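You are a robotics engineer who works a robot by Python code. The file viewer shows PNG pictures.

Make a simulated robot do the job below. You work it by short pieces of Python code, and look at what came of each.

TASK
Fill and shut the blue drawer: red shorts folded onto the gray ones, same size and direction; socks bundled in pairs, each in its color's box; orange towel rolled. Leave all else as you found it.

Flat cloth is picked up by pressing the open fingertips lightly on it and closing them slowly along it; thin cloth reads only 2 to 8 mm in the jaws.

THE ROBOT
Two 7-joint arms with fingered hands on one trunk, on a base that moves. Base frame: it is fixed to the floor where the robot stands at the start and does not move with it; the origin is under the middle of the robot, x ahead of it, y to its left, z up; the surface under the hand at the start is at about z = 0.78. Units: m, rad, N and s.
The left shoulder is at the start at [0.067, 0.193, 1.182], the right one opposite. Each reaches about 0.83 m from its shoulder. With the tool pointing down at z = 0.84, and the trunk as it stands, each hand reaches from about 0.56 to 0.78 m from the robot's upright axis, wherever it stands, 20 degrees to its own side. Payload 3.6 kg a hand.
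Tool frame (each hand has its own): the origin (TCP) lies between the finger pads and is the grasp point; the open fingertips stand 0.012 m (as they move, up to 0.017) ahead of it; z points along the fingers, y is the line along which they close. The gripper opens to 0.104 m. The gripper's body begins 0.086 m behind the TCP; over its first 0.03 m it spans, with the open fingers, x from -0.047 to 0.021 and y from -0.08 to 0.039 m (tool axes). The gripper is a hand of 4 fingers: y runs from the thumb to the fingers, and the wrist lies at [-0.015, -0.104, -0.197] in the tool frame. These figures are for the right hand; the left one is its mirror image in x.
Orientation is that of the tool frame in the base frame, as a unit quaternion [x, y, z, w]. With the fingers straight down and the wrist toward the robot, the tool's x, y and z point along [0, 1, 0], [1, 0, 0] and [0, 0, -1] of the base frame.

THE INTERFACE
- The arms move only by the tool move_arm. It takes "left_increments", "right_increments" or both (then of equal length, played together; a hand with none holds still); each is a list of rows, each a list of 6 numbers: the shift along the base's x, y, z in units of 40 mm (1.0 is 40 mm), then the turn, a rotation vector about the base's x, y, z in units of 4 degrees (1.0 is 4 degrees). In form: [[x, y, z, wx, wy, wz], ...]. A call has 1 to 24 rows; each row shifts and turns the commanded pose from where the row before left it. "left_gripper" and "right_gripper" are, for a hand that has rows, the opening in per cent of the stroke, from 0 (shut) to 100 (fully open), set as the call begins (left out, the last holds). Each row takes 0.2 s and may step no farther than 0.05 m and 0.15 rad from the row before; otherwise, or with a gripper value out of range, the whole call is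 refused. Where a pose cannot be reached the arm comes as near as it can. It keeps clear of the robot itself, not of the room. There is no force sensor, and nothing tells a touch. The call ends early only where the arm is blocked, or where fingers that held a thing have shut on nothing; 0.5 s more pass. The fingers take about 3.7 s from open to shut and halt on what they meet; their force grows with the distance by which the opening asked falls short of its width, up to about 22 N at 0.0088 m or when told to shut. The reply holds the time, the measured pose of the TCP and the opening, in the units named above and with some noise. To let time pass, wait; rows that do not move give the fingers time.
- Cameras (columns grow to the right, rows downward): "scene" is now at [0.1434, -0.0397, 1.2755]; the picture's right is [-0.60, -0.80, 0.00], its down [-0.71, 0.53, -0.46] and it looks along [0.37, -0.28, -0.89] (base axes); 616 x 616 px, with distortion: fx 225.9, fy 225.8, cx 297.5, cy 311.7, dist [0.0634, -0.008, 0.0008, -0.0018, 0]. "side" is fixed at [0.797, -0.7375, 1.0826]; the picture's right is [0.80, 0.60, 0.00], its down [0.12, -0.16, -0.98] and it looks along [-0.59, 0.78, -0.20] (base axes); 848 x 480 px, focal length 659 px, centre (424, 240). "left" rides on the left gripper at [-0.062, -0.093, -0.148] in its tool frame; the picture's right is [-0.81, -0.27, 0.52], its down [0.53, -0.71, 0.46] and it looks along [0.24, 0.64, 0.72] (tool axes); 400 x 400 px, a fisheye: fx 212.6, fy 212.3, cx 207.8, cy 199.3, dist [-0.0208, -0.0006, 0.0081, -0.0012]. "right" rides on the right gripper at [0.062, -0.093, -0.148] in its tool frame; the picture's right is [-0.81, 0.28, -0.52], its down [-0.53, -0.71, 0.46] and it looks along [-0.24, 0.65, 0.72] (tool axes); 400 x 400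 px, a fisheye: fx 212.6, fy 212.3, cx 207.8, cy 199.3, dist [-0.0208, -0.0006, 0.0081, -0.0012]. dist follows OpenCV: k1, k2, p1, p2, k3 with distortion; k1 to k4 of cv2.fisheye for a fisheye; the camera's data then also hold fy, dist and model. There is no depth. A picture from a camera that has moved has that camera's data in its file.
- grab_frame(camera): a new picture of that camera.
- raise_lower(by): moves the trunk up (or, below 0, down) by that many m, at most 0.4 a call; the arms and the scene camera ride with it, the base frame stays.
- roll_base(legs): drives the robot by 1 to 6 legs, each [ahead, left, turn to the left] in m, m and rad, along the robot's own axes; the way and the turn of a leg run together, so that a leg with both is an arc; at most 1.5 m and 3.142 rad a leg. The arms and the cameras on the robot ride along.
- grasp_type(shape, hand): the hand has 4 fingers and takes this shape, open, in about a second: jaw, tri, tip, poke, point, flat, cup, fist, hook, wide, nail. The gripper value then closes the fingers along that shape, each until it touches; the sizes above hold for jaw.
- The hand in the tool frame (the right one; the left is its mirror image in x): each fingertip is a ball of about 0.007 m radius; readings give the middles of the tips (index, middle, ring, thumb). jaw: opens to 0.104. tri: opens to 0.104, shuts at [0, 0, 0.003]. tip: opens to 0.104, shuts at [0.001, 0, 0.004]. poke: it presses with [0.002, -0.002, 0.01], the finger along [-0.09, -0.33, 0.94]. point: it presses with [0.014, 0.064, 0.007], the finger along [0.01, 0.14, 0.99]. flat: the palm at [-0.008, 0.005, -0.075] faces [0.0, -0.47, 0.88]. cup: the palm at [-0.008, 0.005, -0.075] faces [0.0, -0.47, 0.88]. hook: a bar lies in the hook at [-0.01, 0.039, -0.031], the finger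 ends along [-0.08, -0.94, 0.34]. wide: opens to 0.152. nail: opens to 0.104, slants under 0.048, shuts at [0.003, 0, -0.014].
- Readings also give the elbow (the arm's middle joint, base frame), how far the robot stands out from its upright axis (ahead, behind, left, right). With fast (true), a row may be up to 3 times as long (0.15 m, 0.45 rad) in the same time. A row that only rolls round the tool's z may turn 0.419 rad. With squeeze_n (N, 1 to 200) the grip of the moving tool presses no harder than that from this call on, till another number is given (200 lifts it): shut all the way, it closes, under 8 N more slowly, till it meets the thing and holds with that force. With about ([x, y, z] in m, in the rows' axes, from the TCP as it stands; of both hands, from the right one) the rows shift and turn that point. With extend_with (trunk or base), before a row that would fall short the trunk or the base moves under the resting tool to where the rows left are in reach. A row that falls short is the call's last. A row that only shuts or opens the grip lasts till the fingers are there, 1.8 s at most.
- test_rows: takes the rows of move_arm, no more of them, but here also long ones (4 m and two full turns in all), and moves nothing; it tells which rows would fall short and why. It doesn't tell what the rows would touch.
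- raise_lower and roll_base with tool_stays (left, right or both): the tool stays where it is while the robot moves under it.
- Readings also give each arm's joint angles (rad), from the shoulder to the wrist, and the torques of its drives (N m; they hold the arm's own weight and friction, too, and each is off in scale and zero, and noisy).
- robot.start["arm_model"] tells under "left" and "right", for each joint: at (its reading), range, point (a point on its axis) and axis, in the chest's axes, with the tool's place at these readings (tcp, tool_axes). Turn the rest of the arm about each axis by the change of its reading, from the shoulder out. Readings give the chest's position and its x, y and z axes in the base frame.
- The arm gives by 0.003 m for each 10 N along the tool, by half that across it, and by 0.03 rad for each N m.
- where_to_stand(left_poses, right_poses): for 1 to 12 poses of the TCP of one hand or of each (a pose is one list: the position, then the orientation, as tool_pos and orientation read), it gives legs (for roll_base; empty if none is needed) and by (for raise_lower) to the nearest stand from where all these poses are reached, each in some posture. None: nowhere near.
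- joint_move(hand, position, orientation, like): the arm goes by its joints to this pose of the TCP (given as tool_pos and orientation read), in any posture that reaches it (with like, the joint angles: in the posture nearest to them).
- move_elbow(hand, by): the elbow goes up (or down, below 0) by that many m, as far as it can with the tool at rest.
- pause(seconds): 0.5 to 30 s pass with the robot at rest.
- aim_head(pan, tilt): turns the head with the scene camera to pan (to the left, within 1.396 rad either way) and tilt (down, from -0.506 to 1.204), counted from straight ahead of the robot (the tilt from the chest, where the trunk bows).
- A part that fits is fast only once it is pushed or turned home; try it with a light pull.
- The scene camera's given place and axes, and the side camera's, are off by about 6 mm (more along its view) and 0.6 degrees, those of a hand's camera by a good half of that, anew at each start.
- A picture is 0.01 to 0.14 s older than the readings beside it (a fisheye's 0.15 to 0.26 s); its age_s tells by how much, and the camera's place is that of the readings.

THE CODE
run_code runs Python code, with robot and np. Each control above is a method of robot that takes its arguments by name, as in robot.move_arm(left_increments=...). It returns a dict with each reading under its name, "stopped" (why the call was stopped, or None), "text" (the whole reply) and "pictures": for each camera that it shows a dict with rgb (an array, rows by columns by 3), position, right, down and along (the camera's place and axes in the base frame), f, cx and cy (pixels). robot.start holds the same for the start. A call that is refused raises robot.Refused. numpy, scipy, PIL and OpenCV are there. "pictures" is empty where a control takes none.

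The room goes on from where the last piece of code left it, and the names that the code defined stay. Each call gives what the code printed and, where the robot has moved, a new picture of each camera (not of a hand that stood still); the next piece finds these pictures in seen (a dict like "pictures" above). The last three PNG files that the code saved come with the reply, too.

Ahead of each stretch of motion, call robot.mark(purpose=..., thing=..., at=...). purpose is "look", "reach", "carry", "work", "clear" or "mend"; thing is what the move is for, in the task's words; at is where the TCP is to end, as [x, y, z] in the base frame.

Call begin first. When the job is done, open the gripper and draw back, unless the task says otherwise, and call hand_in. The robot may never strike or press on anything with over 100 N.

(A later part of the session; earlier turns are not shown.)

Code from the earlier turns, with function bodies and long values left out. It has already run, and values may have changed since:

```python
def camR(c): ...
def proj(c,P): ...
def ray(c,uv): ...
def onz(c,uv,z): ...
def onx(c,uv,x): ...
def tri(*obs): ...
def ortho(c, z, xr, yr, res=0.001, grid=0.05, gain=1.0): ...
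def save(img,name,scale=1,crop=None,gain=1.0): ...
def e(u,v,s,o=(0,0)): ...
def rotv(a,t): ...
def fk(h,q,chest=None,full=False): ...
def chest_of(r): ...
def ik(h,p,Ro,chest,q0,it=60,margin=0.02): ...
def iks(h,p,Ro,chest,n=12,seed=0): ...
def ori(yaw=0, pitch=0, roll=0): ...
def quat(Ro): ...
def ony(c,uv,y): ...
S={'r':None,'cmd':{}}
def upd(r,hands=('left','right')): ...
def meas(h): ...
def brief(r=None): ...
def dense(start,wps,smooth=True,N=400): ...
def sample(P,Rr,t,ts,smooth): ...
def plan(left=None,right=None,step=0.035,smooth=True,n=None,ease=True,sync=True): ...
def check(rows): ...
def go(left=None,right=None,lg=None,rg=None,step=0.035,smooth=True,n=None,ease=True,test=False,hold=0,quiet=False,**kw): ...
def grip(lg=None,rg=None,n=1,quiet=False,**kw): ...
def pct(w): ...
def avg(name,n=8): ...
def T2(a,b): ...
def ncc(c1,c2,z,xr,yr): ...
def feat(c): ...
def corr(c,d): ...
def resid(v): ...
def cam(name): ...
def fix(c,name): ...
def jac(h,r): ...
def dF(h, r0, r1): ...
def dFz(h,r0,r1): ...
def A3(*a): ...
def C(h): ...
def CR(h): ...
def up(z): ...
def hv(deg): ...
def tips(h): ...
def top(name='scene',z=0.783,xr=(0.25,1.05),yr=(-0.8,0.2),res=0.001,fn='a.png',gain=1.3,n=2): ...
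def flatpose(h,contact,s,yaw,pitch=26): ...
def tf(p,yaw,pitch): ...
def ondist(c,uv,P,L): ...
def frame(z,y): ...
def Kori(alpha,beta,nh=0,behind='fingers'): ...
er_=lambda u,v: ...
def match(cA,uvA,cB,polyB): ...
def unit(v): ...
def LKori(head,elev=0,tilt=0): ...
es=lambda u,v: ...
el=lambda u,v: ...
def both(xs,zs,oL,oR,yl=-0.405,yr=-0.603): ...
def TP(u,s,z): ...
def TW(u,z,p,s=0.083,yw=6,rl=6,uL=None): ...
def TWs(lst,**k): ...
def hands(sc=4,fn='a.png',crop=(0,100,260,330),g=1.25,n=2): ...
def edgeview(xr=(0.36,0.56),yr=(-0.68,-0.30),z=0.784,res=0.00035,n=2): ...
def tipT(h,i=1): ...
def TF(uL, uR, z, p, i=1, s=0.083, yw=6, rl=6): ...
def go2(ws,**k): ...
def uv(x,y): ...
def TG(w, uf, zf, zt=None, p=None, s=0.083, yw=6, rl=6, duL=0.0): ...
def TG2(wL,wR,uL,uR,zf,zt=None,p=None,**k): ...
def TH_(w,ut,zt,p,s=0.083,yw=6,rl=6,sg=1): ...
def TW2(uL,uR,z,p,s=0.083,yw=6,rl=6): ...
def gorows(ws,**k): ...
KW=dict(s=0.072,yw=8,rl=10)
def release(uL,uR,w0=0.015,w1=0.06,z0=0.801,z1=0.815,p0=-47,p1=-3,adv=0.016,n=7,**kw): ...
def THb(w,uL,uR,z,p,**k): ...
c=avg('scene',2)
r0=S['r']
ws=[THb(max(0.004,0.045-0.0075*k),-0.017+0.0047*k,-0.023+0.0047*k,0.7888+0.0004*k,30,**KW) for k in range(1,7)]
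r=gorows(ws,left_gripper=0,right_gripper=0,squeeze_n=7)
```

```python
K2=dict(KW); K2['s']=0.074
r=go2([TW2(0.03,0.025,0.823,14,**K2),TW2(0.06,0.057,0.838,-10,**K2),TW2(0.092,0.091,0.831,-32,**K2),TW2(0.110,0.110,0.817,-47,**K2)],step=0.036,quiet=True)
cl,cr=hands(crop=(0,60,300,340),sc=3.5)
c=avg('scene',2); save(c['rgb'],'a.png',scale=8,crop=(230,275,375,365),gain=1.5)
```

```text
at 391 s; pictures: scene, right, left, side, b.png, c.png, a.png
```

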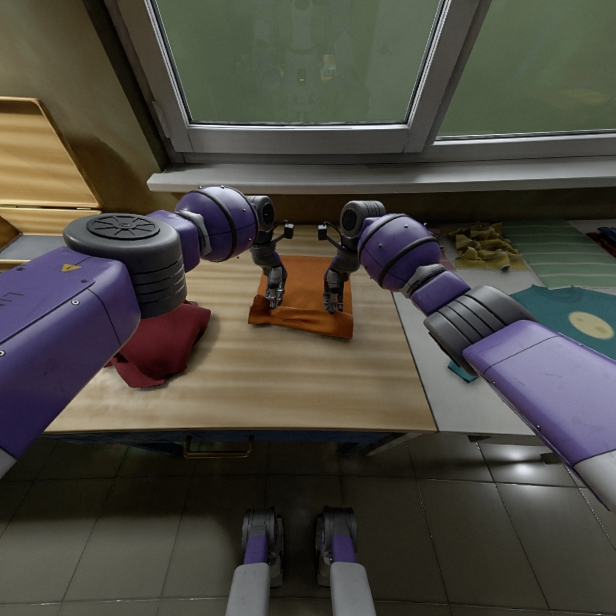

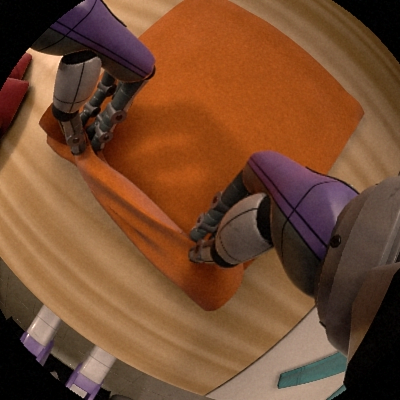

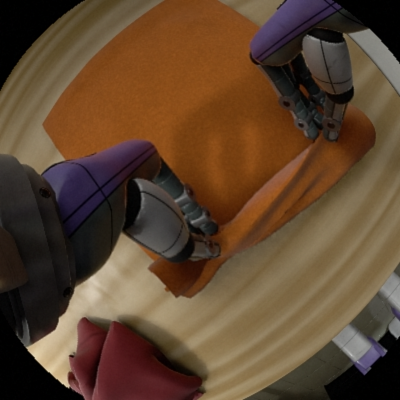

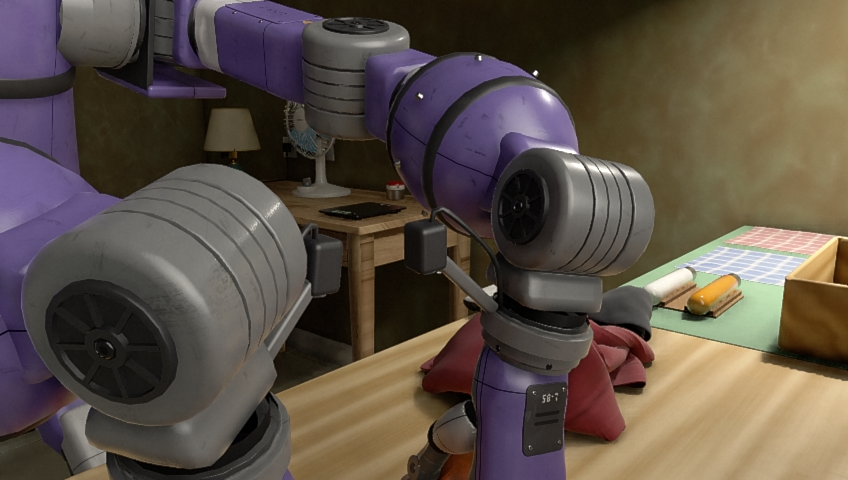

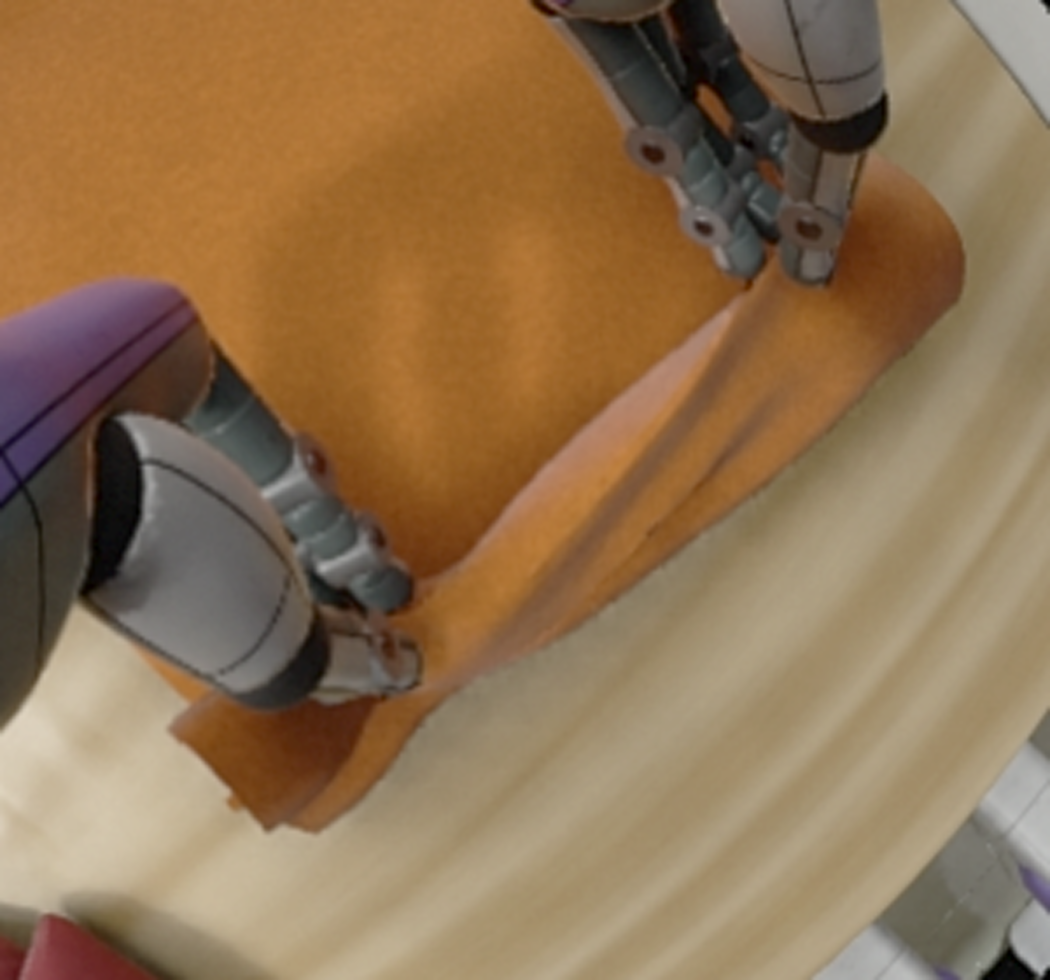

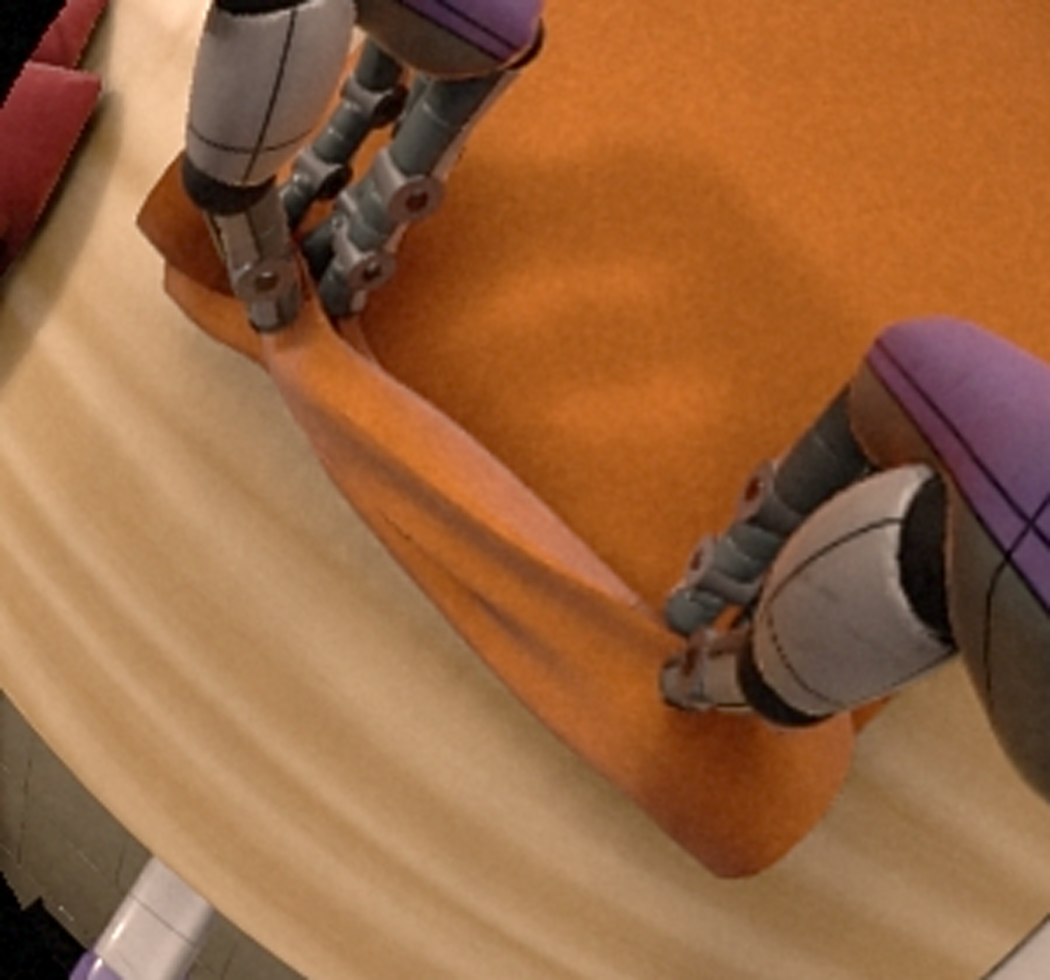

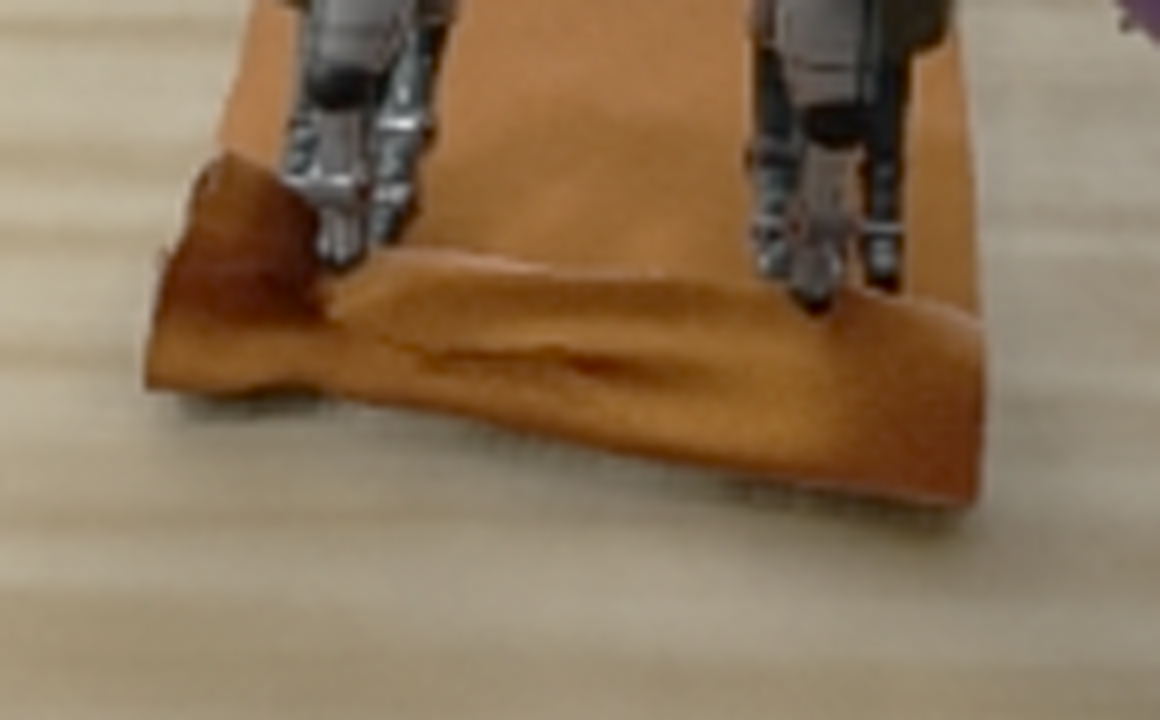

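```python
r=go2([TG2(0.003,0.003,0.118,0.128,0.802,p=-47,**K2)],n=2,quiet=True)
r=release(0.118,0.128,w0=0.003,w1=0.045,z0=0.802,z1=0.832,p1=-8,adv=0.008,n=6,**K2)
cl,cr=hands(crop=(0,60,300,380),sc=3.2)
c=top('scene',0.795,(0.45,0.85),(-0.70,-0.30),0.0005,n=2)
```

```text
at 393 s; pictures: scene, right, left, side, b.png, c.png, a.png
```

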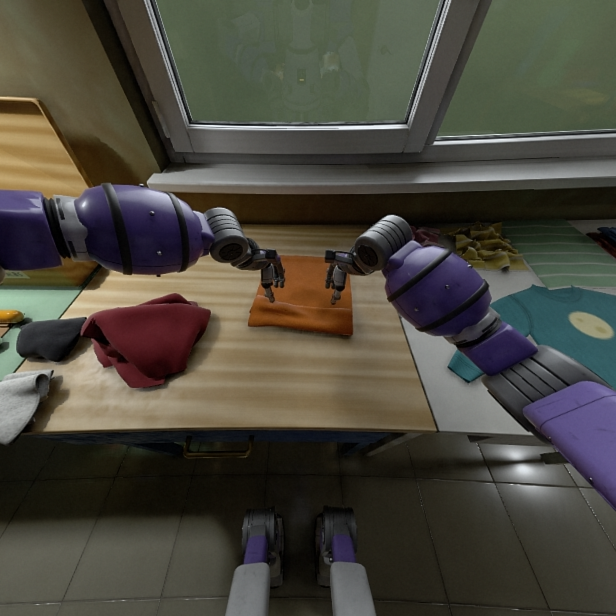

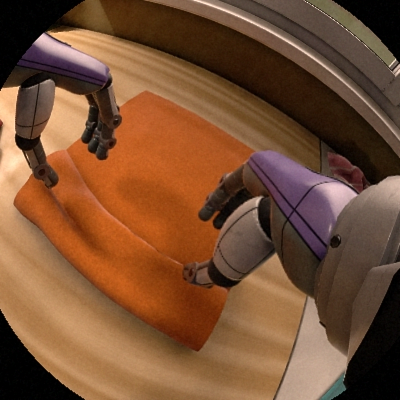

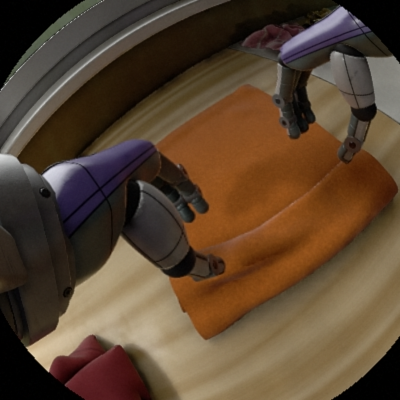

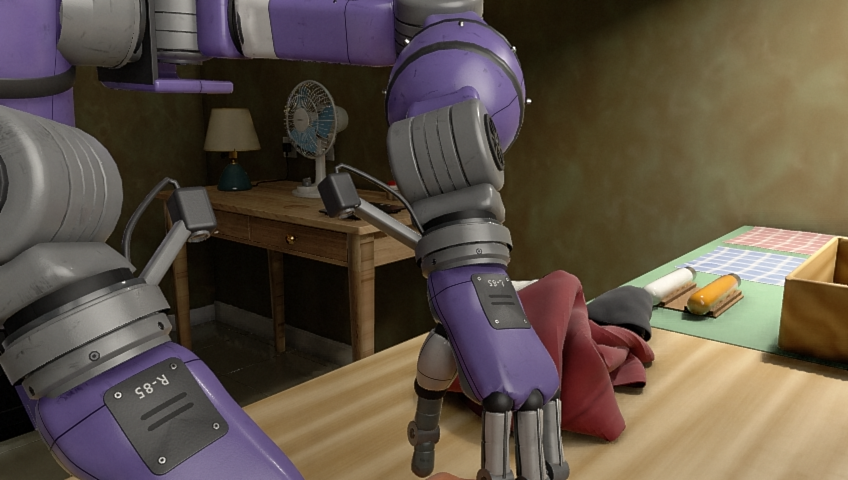

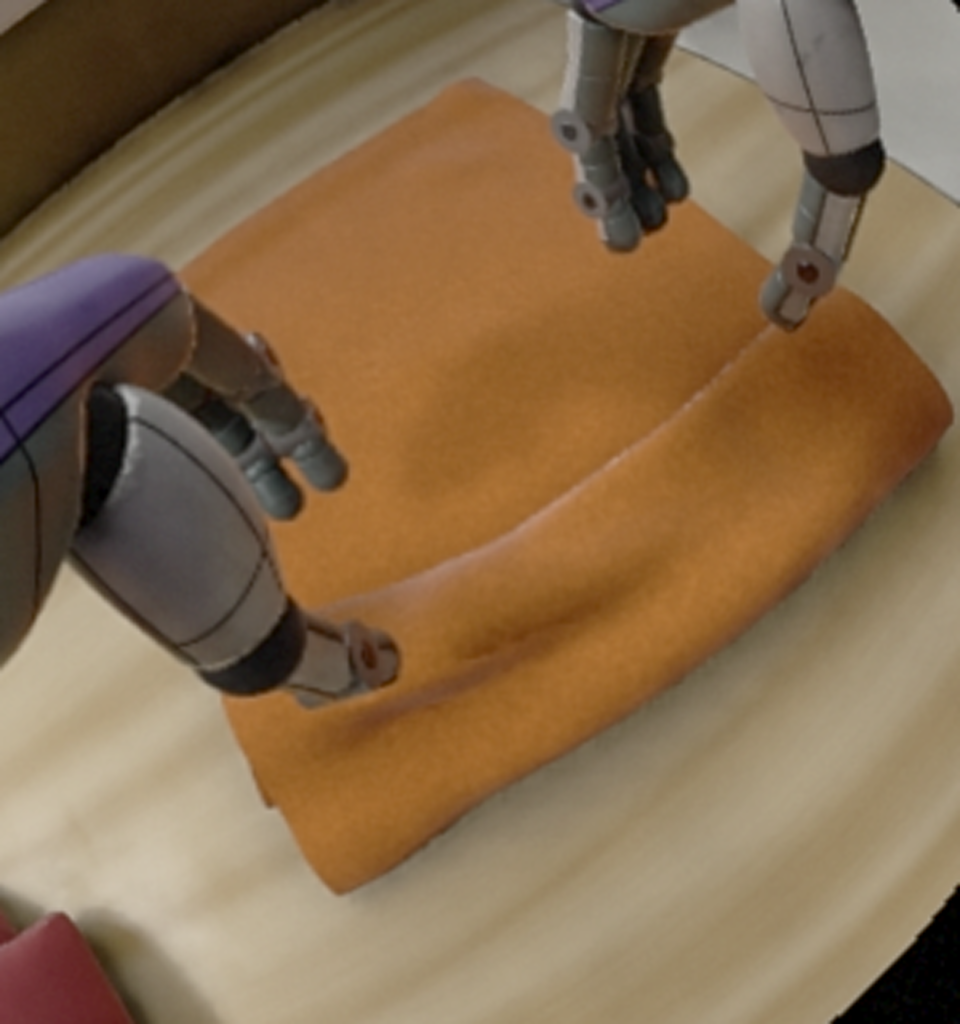

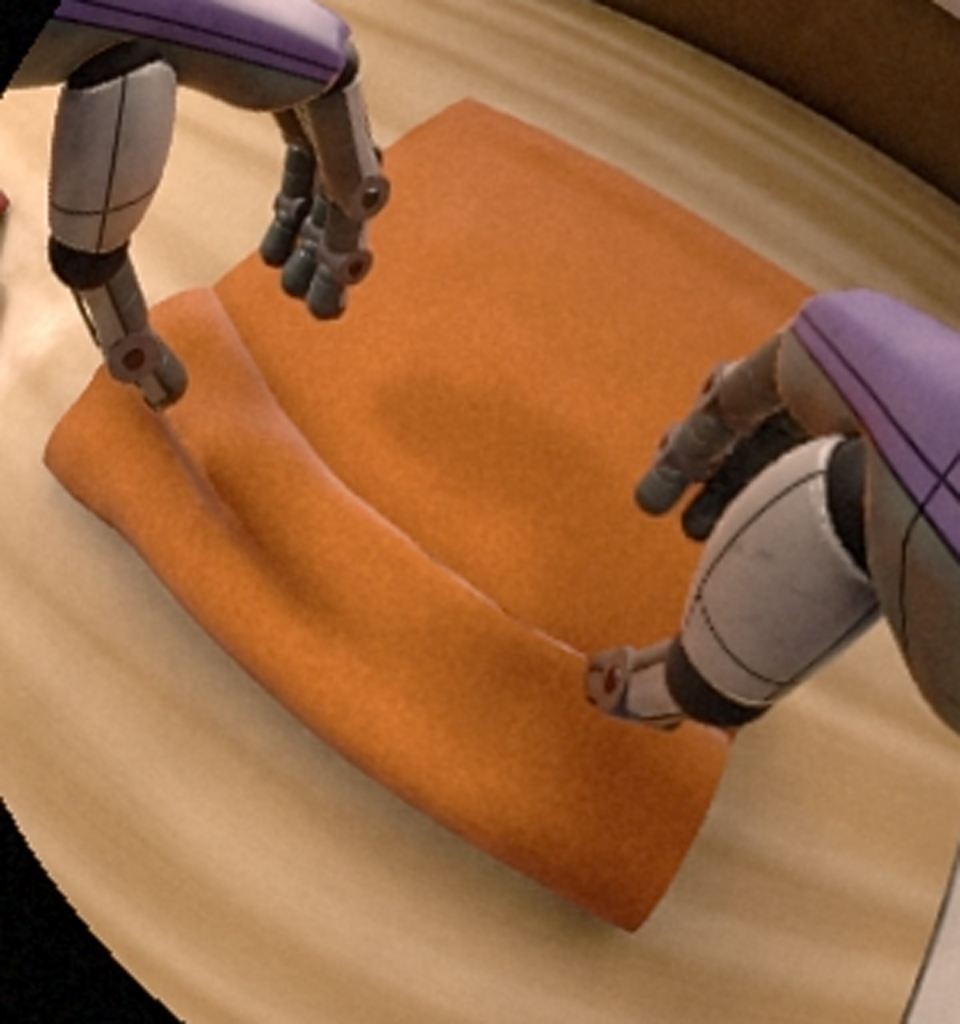

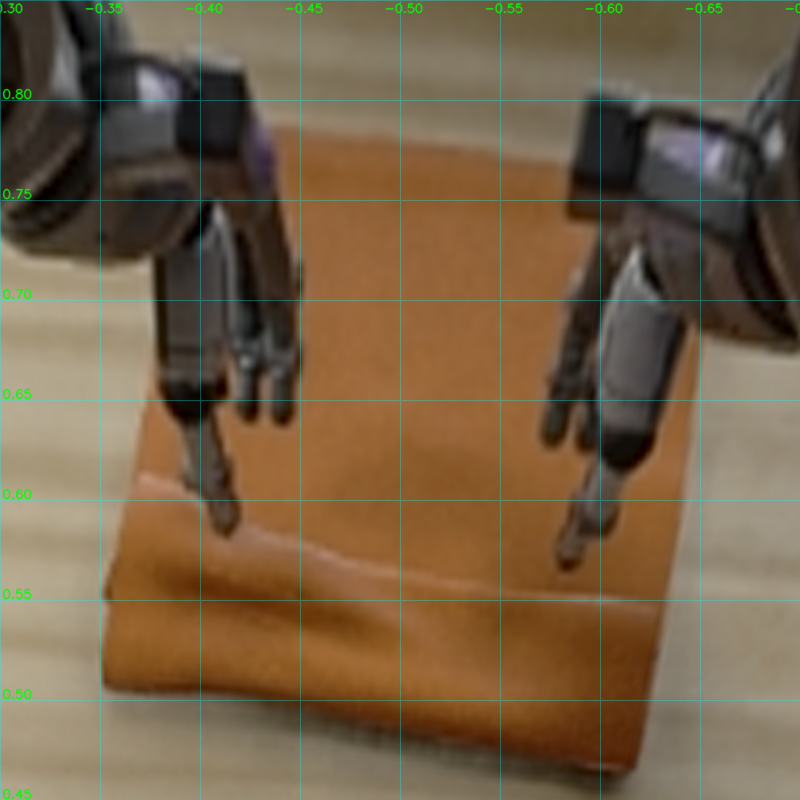

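```python
def rear_pinch(uL,uR,z_over=0.84,w=0.05,adv=0.03):
    r0=S['r']
    r=go2([THb(w,uL+0.012,uR+0.012,z_over,12,**KW),THb(w,uL-0.018,uR-0.018,0.815,27,**KW),THb(w,uL-0.017,uR-0.017,0.7888,30,**KW)],lg=pct(w),rg=pct(w),step=0.028,quiet=True)
    print('press',dFz('left',r0,r),dFz('right',r0,r))
    ws=[THb(max(0.004,w-0.008*k),uL-0.017+adv*k/6,uR-0.017+adv*k/6,0.7888+0.0005*k,30,**KW) for k in range(1,7)]
    r=gorows(ws,left_gripper=0,right_gripper=0,squeeze_n=7)
    print(r['left_width'],r['right_width'],uv(*C('left')[:2]),uv(*C('right')[:2]),C('left')[2]); return r
print(uv(0.502,-0.41),uv(0.473,-0.556))
robot.mark(purpose='work',thing='orange towel, roll',at=TP(0.11,0,0.82).tolist())
r=rear_pinch(0.054,0.050)
r=go2([TW2(0.055,0.051,0.806,30,**K2),TW2(-0.02,-0.02,0.808,28,**K2)],step=0.025,quiet=True)
cl,cr=hands(crop=(0,60,300,380),sc=3.2)
```

```text
(np.float64(0.0545), np.float64(0.0766)) (np.float64(0.0513), np.float64(-0.0722))
press -0.9 1.6
0.0019 0.0006 (np.float64(0.0738), np.float64(0.072)) (np.float64(0.0698), np.float64(-0.072)) 0.7990364424226652
at 398 s; pictures: scene, right, left, side, b.png, c.png
```

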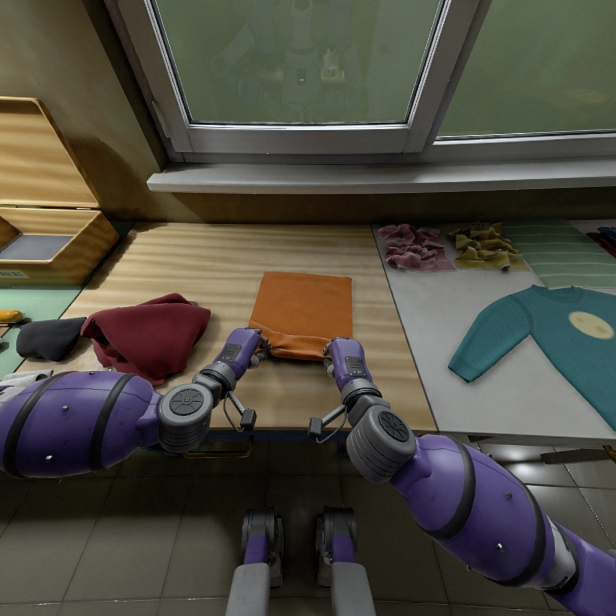

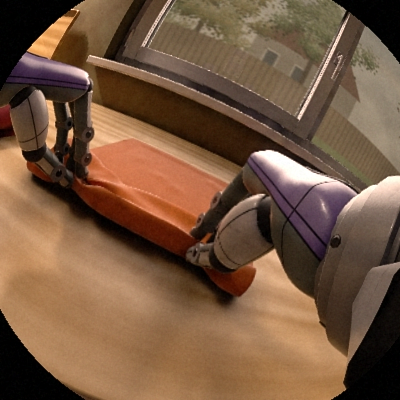

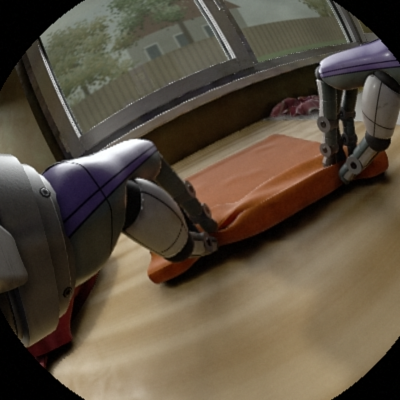

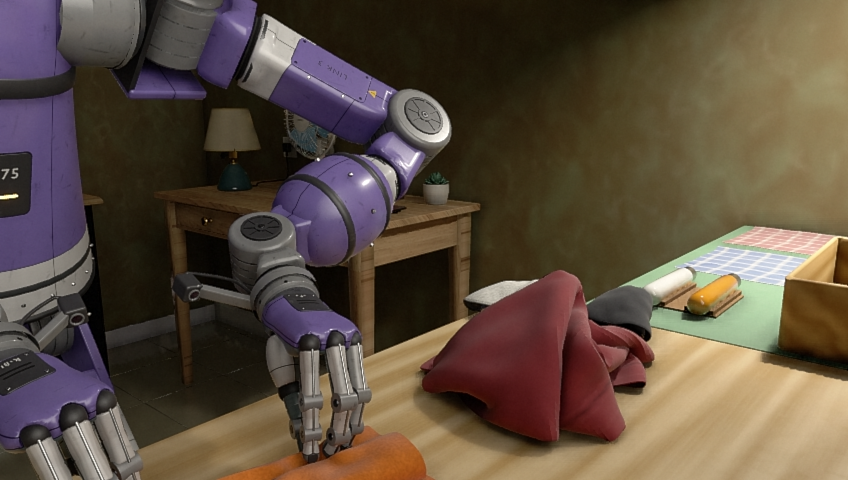

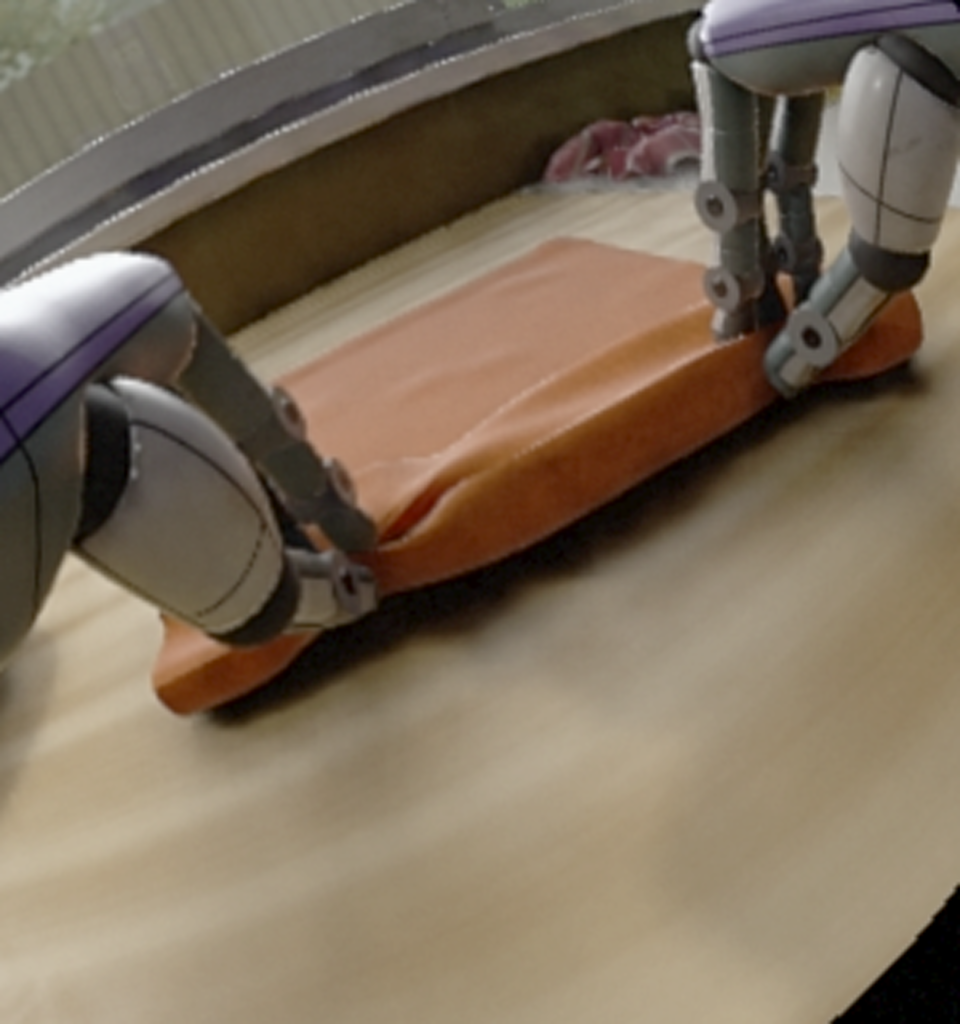

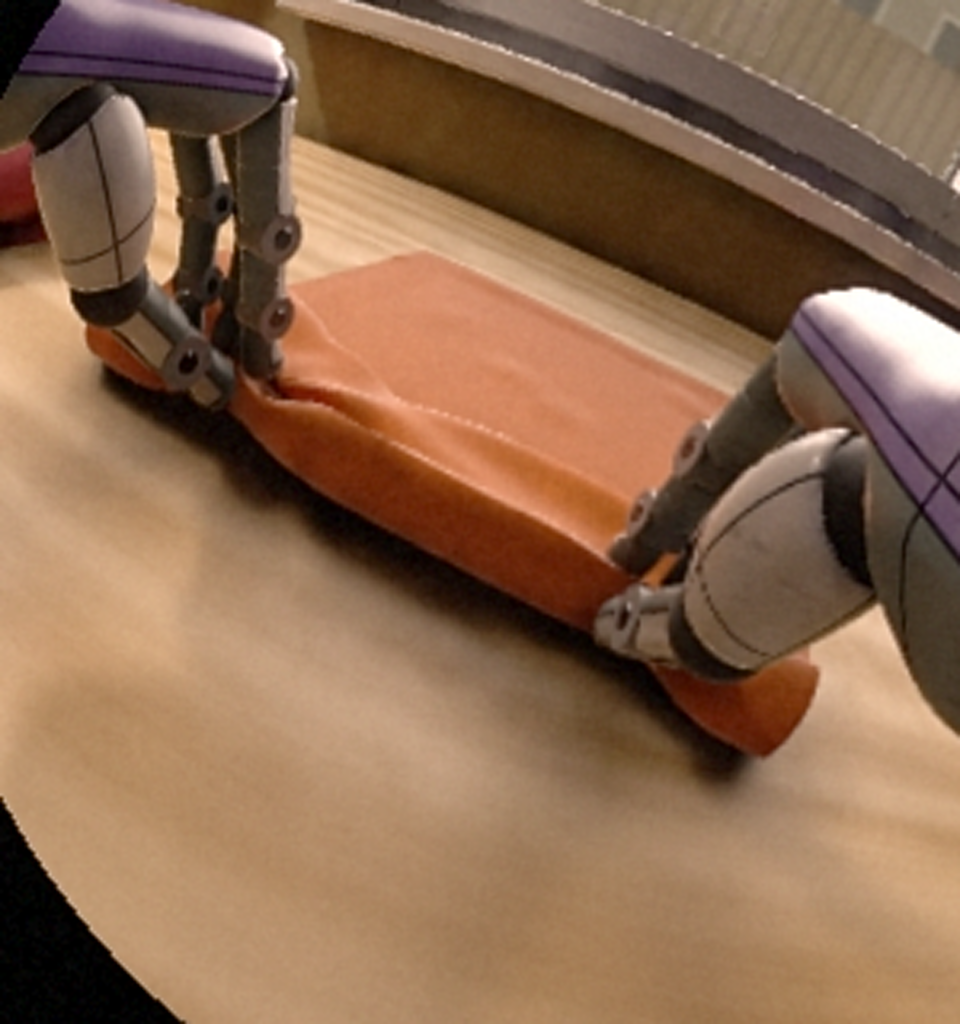

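```python
def page(u0,D,zt=0.845,ze=0.818):
    return go2([TW2(u0+0.12*D,u0+0.12*D,0.828,12,**K2),TW2(u0+0.46*D,u0+0.46*D,zt,-12,**K2),TW2(u0+0.8*D,u0+0.8*D,zt-0.008,-33,**K2),TW2(u0+D,u0+D,ze,-47,**K2)],step=0.036,quiet=True)
r=page(-0.02,0.103,ze=0.815)
c0=cam('scene'); save(c0['rgb'],'b.png',scale=8,crop=(225,285,370,375),gain=1.5)
r=release(0.086,0.086,w0=0.003,w1=0.05,z0=0.806,z1=0.838,p1=-8,adv=0.008,n=6,**K2)
cr=avg('right',2); save(cr['rgb'][60:380,0:300],'c.png',scale=3.2,gain=1.25)
c=top('scene',0.795,(0.38,0.78),(-0.68,-0.28),0.0005,n=2)
```

```text
at 403 s; pictures: scene, right, left, side, b.png, c.png, a.png
```

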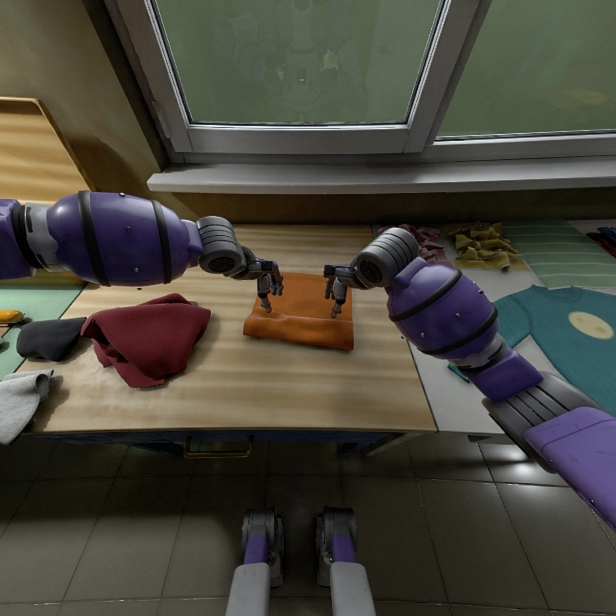

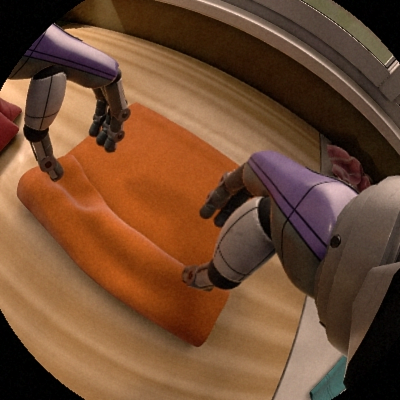

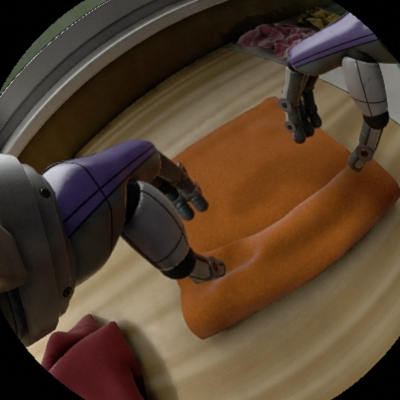

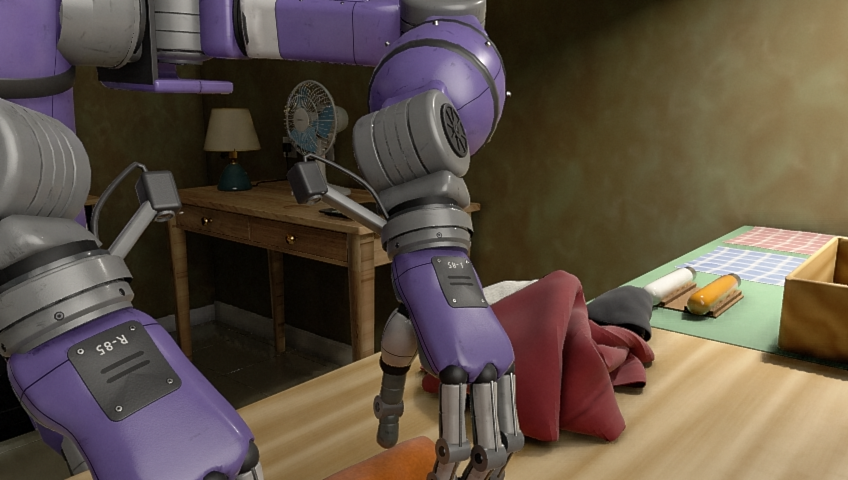

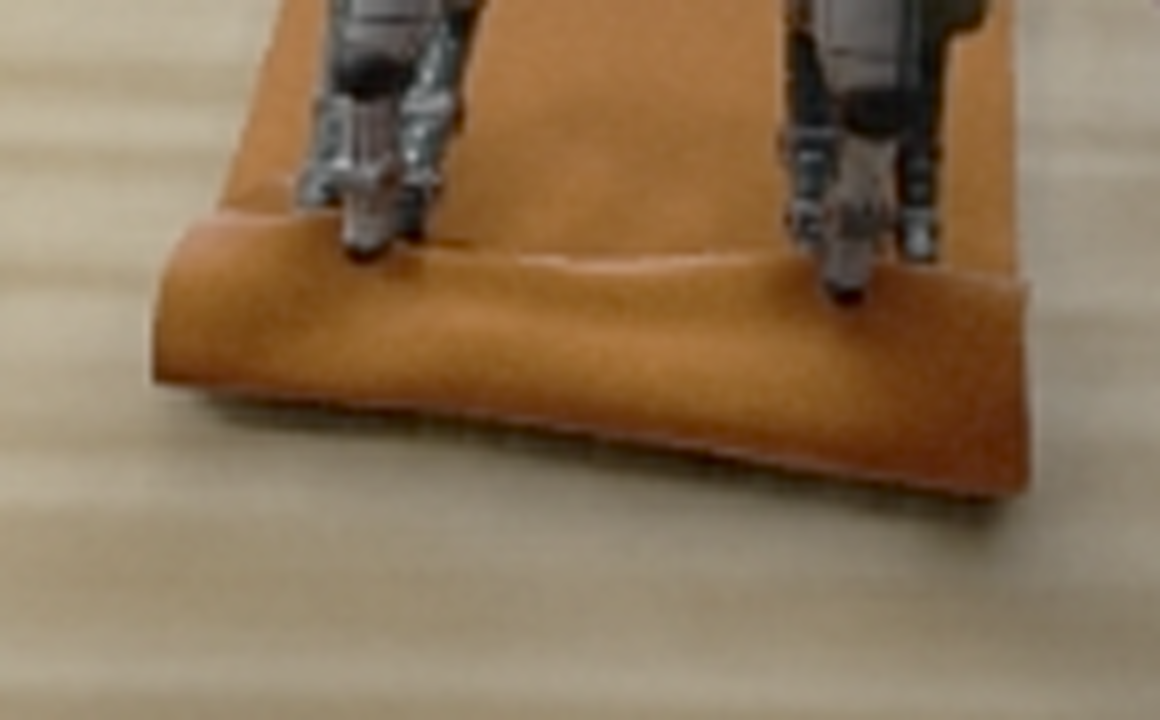

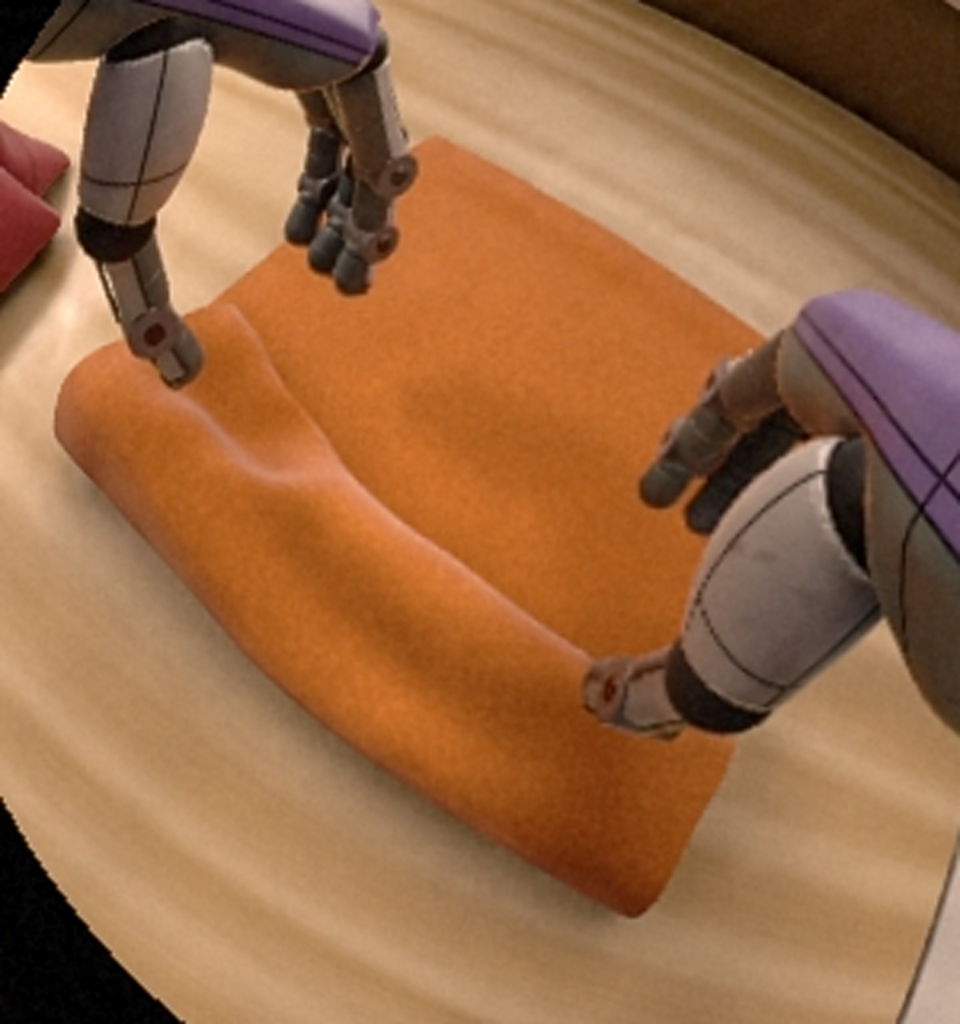

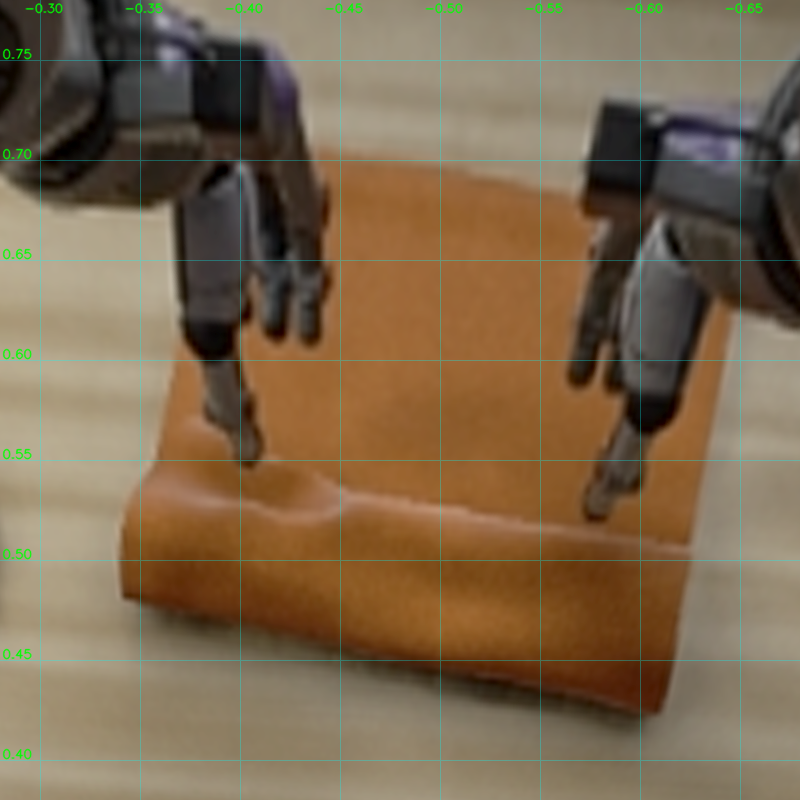

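```python
print(uv(0.466,-0.405),uv(0.437,-0.55))
robot.mark(purpose='work',thing='orange towel, roll',at=TP(0.09,0,0.82).tolist())
r=rear_pinch(0.018,0.015,z_over=0.845)
r=go2([TW2(0.022,0.02,0.806,30,**K2),TW2(-0.015,-0.015,0.81,27,**K2)],step=0.025,quiet=True)
cl=cam('left'); save(cl['rgb'][60:380,100:400],'b.png',scale=3.2,gain=1.45)
r=page(-0.015,0.105,zt=0.848,ze=0.818)
c0=cam('scene'); save(c0['rgb'],'a.png',scale=8,crop=(225,285,370,375),gain=1.5)
cr=avg('right',2); save(cr['rgb'][60:380,0:300],'c.png',scale=3.2,gain=1.25)
```

```text
(np.float64(0.0182), np.float64(0.0753)) (np.float64(0.0148), np.float64(-0.0725))
press 0.6 1.0
0.0112 0.0083 (np.float64(0.0378), np.float64(0.072)) (np.float64(0.0348), np.float64(-0.072)) 0.7990364424226652
at 411 s; pictures: scene, right, left, side, b.png, a.png, c.png
```

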